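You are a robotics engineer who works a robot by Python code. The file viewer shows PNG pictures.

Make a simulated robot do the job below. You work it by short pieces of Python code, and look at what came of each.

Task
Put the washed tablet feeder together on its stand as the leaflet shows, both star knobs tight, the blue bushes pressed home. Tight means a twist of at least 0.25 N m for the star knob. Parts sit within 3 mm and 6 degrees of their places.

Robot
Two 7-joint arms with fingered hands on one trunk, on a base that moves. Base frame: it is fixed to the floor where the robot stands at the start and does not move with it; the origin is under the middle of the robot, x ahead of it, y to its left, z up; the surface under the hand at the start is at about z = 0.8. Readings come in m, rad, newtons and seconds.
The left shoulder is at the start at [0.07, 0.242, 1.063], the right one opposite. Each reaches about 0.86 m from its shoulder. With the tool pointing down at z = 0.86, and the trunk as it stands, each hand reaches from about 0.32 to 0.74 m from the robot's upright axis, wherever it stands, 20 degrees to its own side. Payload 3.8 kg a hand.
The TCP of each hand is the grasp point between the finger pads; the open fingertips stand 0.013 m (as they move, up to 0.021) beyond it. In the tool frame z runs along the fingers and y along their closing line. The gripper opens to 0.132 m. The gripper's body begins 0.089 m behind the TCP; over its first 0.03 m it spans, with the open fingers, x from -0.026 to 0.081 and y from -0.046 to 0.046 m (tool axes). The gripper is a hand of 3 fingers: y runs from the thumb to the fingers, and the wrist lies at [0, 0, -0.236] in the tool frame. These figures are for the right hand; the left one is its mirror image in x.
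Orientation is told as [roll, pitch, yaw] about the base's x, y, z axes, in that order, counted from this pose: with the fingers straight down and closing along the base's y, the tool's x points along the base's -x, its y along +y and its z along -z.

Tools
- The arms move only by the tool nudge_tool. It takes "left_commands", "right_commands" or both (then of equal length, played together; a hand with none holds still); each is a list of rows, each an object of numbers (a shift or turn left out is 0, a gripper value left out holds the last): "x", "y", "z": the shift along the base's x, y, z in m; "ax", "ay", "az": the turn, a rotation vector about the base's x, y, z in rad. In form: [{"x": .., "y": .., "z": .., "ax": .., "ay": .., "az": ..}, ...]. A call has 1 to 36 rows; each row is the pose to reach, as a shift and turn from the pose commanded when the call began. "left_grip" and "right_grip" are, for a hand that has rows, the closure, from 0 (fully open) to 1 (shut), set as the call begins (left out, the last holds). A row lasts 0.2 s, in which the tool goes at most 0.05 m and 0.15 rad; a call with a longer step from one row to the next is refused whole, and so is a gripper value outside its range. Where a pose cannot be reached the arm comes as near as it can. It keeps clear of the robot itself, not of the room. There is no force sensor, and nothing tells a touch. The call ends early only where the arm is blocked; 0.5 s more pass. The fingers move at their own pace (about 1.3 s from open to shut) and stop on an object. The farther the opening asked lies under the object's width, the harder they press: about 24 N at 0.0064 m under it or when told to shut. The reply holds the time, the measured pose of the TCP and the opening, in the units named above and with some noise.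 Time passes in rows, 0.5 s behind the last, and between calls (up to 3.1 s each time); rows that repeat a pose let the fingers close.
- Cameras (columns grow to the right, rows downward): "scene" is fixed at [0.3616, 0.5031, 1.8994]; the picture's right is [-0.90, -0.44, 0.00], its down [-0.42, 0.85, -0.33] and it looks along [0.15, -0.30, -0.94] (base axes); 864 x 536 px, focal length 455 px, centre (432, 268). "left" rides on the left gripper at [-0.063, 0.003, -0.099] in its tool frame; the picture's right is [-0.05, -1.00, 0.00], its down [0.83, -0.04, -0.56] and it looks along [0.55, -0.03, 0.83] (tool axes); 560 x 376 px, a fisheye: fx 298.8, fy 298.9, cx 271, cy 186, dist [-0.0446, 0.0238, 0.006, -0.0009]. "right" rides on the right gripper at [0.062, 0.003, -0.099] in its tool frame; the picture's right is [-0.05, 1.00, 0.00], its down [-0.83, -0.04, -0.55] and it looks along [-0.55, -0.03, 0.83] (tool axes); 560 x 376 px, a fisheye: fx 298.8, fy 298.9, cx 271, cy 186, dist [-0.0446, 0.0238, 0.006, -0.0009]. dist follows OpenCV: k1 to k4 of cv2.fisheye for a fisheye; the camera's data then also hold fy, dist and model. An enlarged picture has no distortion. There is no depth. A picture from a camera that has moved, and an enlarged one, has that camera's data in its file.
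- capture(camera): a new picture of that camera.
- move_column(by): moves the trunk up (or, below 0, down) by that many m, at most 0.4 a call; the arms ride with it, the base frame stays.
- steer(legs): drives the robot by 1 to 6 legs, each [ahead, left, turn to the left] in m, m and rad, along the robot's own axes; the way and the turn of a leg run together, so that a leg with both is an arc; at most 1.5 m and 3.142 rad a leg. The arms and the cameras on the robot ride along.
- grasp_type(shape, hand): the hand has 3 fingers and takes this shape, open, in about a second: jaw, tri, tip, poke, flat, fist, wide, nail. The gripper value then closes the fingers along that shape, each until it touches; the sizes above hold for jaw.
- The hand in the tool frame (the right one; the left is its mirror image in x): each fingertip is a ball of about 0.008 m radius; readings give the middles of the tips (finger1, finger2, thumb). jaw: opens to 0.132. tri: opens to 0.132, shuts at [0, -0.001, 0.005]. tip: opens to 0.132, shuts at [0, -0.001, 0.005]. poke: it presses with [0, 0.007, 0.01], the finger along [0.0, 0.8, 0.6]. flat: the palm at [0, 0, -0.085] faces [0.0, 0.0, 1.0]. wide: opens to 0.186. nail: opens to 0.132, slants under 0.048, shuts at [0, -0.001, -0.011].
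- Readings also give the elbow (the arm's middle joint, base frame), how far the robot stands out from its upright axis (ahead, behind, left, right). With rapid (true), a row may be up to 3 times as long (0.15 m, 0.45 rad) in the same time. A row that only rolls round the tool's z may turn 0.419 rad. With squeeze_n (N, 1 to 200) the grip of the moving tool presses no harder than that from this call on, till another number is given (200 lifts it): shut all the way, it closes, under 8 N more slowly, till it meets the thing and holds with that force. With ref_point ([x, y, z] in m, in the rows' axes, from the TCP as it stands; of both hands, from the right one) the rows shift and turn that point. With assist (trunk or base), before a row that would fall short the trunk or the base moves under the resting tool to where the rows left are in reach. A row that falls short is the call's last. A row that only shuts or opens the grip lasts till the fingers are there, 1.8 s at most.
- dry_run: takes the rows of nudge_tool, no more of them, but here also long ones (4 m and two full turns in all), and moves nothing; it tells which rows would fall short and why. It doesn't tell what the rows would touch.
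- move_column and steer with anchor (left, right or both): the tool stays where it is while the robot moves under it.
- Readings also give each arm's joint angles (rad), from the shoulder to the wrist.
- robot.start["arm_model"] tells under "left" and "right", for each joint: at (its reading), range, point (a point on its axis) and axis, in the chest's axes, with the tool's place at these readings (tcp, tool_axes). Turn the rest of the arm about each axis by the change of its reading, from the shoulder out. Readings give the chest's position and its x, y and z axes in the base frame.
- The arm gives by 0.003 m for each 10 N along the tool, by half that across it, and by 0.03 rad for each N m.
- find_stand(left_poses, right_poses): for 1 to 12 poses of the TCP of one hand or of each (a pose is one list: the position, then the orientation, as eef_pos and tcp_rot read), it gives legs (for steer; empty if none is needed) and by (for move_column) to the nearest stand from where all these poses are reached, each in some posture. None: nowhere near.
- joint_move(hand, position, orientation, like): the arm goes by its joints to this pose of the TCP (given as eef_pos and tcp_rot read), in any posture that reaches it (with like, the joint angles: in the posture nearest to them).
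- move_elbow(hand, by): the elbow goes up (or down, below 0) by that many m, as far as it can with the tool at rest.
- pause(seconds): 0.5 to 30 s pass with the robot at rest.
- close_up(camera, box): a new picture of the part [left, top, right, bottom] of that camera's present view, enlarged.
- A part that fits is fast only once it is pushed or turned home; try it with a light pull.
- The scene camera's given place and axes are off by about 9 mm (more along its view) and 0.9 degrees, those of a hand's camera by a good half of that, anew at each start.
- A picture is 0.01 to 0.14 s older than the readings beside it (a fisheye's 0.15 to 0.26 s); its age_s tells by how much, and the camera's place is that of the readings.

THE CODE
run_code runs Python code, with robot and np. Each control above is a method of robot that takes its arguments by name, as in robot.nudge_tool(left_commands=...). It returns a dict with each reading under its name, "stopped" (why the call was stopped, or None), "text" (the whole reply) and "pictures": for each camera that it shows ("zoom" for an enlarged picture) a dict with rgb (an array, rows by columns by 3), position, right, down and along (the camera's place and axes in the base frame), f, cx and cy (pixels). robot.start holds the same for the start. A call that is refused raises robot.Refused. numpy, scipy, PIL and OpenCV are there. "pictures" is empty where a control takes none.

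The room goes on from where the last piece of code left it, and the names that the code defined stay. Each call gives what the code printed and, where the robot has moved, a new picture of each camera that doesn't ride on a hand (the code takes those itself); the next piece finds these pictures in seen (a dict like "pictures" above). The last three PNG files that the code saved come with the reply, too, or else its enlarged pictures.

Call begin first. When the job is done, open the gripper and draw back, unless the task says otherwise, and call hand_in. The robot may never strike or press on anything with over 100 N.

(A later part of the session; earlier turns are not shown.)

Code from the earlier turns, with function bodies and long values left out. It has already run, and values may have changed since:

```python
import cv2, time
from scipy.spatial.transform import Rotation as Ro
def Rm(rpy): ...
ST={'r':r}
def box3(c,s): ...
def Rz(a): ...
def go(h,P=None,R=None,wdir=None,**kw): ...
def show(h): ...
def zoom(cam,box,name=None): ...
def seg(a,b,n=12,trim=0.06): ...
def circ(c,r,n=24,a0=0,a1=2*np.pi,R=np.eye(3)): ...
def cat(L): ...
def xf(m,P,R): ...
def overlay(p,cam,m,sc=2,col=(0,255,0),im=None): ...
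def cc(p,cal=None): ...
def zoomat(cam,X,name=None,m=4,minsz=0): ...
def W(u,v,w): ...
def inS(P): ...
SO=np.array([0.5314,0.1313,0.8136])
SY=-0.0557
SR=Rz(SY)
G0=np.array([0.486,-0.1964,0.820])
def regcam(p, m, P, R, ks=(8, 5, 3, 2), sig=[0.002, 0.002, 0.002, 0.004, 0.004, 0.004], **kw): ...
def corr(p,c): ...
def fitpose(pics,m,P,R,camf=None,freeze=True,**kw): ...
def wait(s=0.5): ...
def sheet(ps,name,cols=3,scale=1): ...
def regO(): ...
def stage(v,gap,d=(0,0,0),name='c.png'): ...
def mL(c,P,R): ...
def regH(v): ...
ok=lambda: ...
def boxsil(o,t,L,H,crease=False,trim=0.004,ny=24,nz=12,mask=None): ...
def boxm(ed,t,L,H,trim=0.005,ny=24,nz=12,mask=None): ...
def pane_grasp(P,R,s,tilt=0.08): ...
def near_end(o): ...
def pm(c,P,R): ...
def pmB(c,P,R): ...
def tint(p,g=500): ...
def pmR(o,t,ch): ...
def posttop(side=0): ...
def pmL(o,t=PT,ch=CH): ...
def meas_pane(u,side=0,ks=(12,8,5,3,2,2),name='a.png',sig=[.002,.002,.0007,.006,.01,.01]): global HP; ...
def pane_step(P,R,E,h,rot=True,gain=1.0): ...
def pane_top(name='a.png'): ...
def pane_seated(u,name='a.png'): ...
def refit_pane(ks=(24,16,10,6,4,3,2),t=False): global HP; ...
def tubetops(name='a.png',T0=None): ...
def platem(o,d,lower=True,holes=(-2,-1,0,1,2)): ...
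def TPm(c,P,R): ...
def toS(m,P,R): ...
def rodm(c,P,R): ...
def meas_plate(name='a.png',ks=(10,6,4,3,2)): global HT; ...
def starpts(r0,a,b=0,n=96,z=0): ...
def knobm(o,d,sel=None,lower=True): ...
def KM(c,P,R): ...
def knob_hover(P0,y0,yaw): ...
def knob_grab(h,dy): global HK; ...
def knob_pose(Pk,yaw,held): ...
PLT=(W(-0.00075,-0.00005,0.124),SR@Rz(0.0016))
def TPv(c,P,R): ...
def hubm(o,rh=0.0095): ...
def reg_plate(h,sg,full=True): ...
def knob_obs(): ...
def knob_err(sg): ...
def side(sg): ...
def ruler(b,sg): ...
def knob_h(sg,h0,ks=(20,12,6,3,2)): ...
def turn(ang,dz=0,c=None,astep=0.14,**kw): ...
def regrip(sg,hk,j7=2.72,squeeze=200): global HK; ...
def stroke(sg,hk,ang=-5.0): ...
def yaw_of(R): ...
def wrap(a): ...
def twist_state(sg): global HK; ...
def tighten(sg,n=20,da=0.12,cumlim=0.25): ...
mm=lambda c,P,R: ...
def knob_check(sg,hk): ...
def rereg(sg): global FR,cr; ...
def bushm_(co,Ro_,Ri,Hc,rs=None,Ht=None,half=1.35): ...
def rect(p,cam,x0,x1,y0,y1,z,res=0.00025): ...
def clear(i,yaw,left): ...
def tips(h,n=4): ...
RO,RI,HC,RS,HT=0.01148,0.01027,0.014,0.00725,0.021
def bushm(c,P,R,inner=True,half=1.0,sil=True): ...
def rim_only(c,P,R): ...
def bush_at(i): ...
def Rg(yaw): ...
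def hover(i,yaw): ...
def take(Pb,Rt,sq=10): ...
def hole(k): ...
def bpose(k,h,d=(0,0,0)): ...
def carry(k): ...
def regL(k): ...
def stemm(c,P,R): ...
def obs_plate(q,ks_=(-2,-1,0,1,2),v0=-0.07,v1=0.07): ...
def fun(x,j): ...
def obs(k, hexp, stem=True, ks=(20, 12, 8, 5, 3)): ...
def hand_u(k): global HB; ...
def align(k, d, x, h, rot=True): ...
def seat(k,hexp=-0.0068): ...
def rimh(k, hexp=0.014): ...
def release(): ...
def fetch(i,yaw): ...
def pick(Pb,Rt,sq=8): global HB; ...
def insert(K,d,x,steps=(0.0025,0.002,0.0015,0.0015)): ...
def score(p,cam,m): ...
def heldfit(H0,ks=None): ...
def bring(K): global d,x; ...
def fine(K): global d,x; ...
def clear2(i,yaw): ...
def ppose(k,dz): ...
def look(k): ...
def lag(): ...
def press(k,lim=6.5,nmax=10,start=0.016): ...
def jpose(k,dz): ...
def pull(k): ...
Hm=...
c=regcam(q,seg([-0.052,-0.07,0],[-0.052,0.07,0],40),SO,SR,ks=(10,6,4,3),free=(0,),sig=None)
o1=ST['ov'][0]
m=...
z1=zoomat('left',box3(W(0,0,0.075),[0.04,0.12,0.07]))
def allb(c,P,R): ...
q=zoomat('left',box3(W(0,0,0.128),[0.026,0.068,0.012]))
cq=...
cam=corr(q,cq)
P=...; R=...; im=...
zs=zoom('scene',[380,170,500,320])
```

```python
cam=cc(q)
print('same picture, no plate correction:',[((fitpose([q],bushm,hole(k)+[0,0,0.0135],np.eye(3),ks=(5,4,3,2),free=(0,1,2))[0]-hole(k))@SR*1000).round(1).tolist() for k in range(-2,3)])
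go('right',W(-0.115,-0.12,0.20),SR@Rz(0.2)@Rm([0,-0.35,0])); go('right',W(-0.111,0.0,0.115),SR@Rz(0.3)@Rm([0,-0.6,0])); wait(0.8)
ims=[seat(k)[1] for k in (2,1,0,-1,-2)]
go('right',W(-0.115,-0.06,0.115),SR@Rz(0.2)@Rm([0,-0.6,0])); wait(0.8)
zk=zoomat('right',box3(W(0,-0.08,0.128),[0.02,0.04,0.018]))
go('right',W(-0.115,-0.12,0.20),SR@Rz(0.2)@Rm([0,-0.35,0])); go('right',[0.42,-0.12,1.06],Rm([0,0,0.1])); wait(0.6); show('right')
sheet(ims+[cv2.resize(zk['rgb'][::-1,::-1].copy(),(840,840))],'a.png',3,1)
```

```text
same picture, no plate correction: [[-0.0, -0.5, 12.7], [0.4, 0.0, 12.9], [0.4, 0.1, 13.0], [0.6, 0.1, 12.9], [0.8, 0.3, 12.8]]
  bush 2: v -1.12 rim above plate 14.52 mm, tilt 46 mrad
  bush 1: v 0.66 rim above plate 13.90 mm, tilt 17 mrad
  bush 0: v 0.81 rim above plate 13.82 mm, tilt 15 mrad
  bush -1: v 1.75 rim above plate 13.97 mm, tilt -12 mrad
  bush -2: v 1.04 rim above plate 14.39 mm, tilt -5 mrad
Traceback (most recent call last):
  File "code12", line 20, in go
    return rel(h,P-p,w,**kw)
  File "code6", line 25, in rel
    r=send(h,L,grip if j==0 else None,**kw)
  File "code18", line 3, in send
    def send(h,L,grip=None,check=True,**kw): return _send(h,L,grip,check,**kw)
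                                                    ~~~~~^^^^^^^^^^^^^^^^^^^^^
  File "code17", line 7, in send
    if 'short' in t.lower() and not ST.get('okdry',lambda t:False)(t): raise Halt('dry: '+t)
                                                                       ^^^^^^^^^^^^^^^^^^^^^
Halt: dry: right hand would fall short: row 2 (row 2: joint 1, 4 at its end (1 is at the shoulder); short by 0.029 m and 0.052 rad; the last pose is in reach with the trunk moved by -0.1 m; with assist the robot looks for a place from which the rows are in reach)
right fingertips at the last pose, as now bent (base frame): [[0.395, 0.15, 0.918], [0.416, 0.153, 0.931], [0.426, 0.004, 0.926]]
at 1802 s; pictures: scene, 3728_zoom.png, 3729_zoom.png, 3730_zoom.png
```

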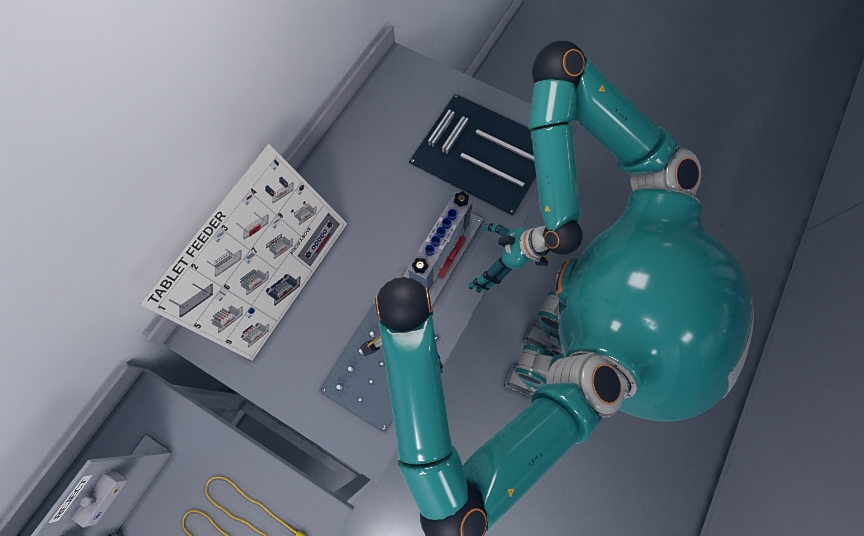

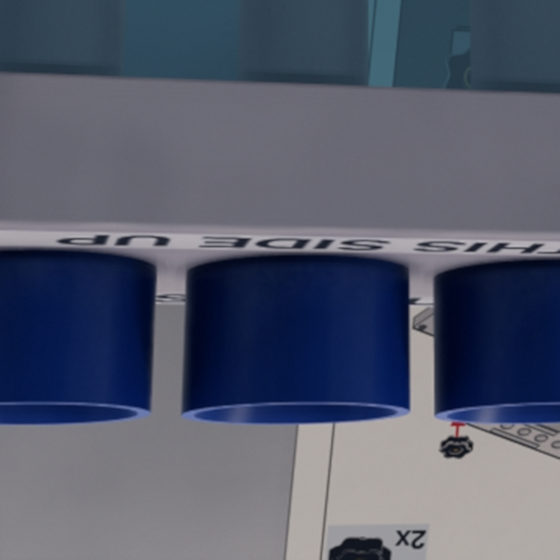

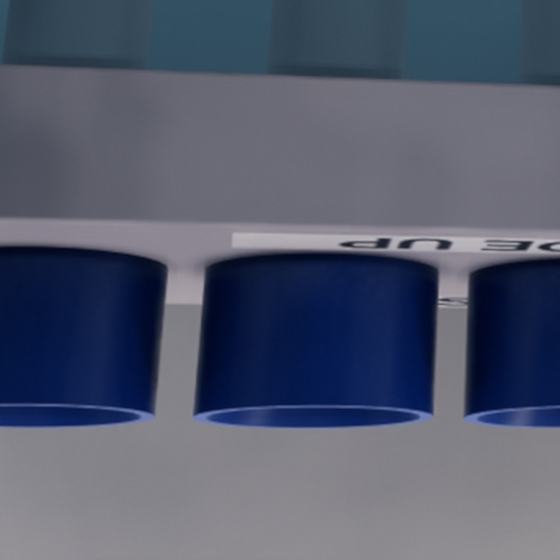

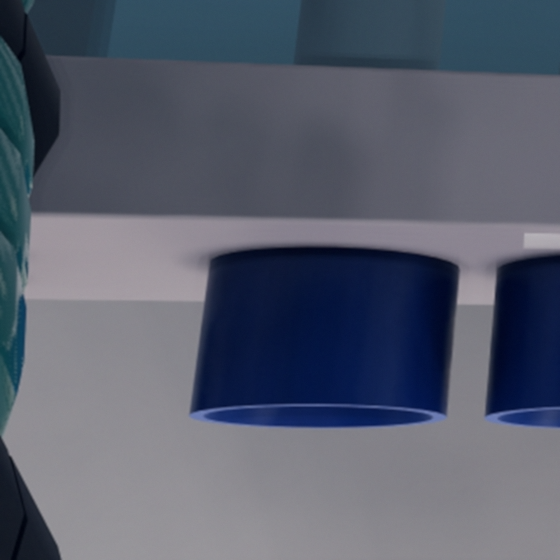

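```python
zf=zoomat('right',box3(W(0,0.02,0.125),[0.02,0.1,0.02]))
go('right',W(-0.115,-0.12,0.20),SR@Rz(0.2)@Rm([0,-0.35,0])); go('right',[0.42,-0.12,1.06],Rm([0,0,0.1])); wait(1.0); show('right'); show('left')
zs=zoom('scene',[380,170,500,320])
sheet([cv2.resize(zf['rgb'][::-1,::-1].copy(),None,fx=1.5,fy=1.5),zs],'a.png',2,1)
```

```text
right cmd [ 0.42 -0.12  1.06] [ 0.  -0.   0.1] err [ 1.6  0.9  0.7  1.1 -0.9 -1. ] gap 0.1315 q [ 2.54  1.59 -1.48  2.2   2.19 -1.7  -0.49] t 1806.2
left cmd [0.46 0.4  1.1 ] [0. 0. 1.] err [-0.8  0.9  0.7 -0.3  1.4 -1. ] gap 0.1314 q [ 2.42  1.63 -1.33  1.95 -1.01  1.9   0.38] t 1806.2
at 1806 s; pictures: scene, a.png
```

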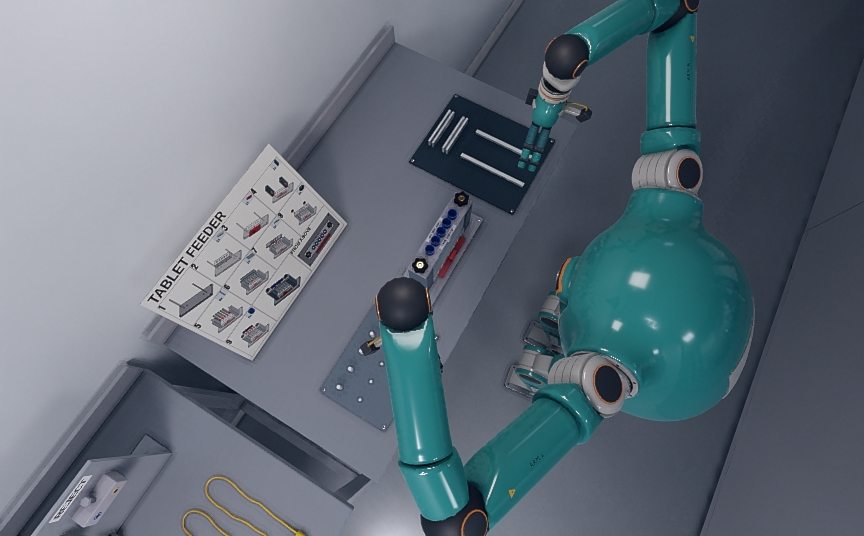

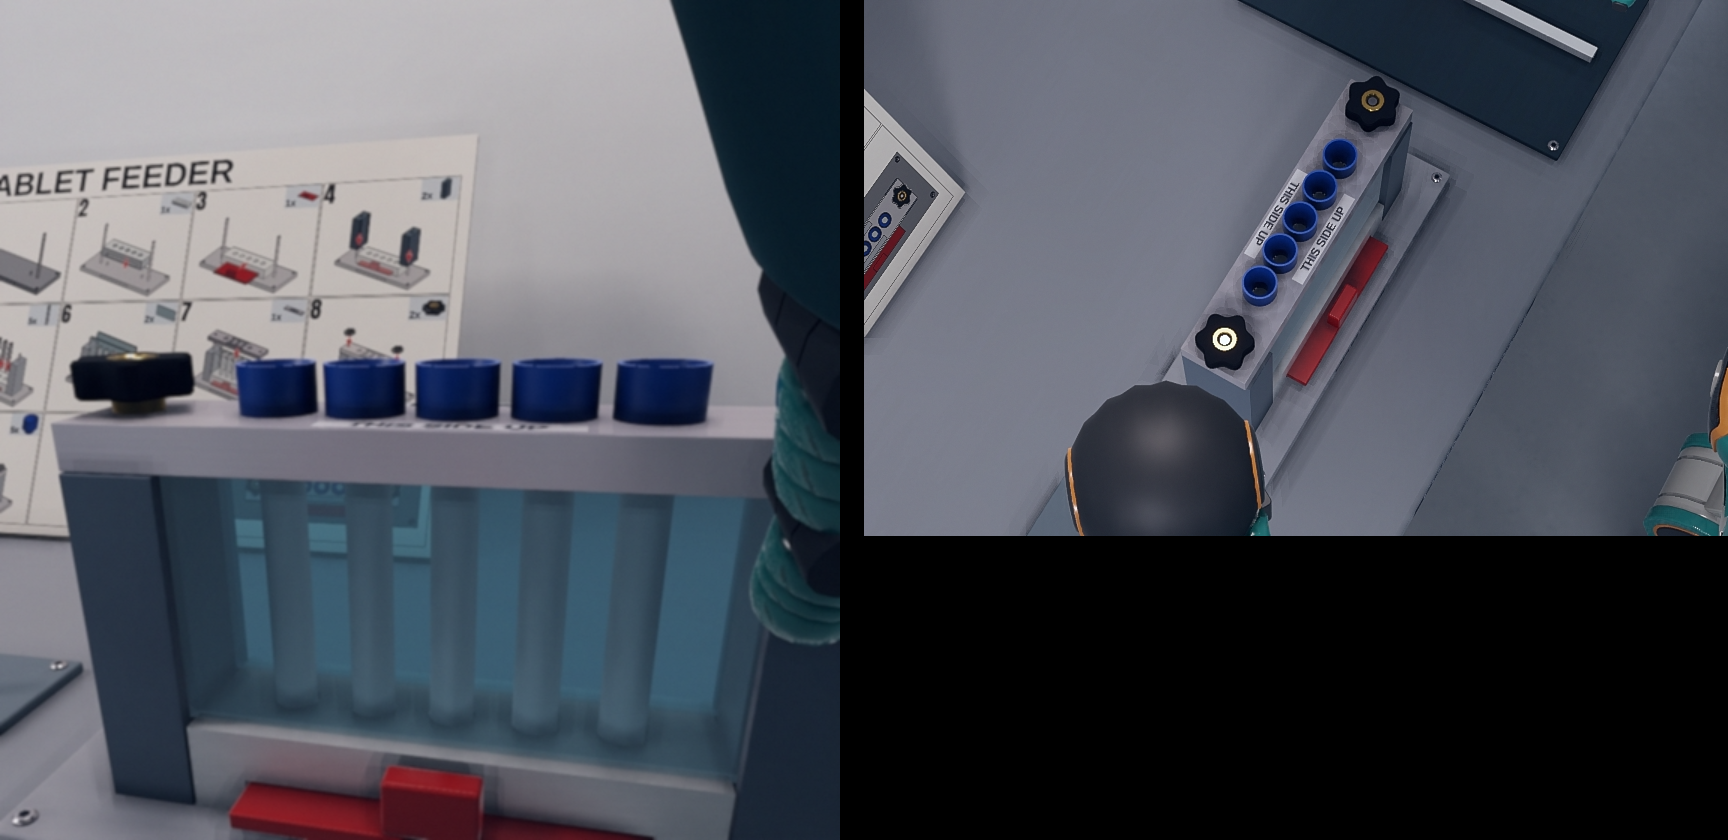

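Request:
hand_in()

```text
Handed in.
```

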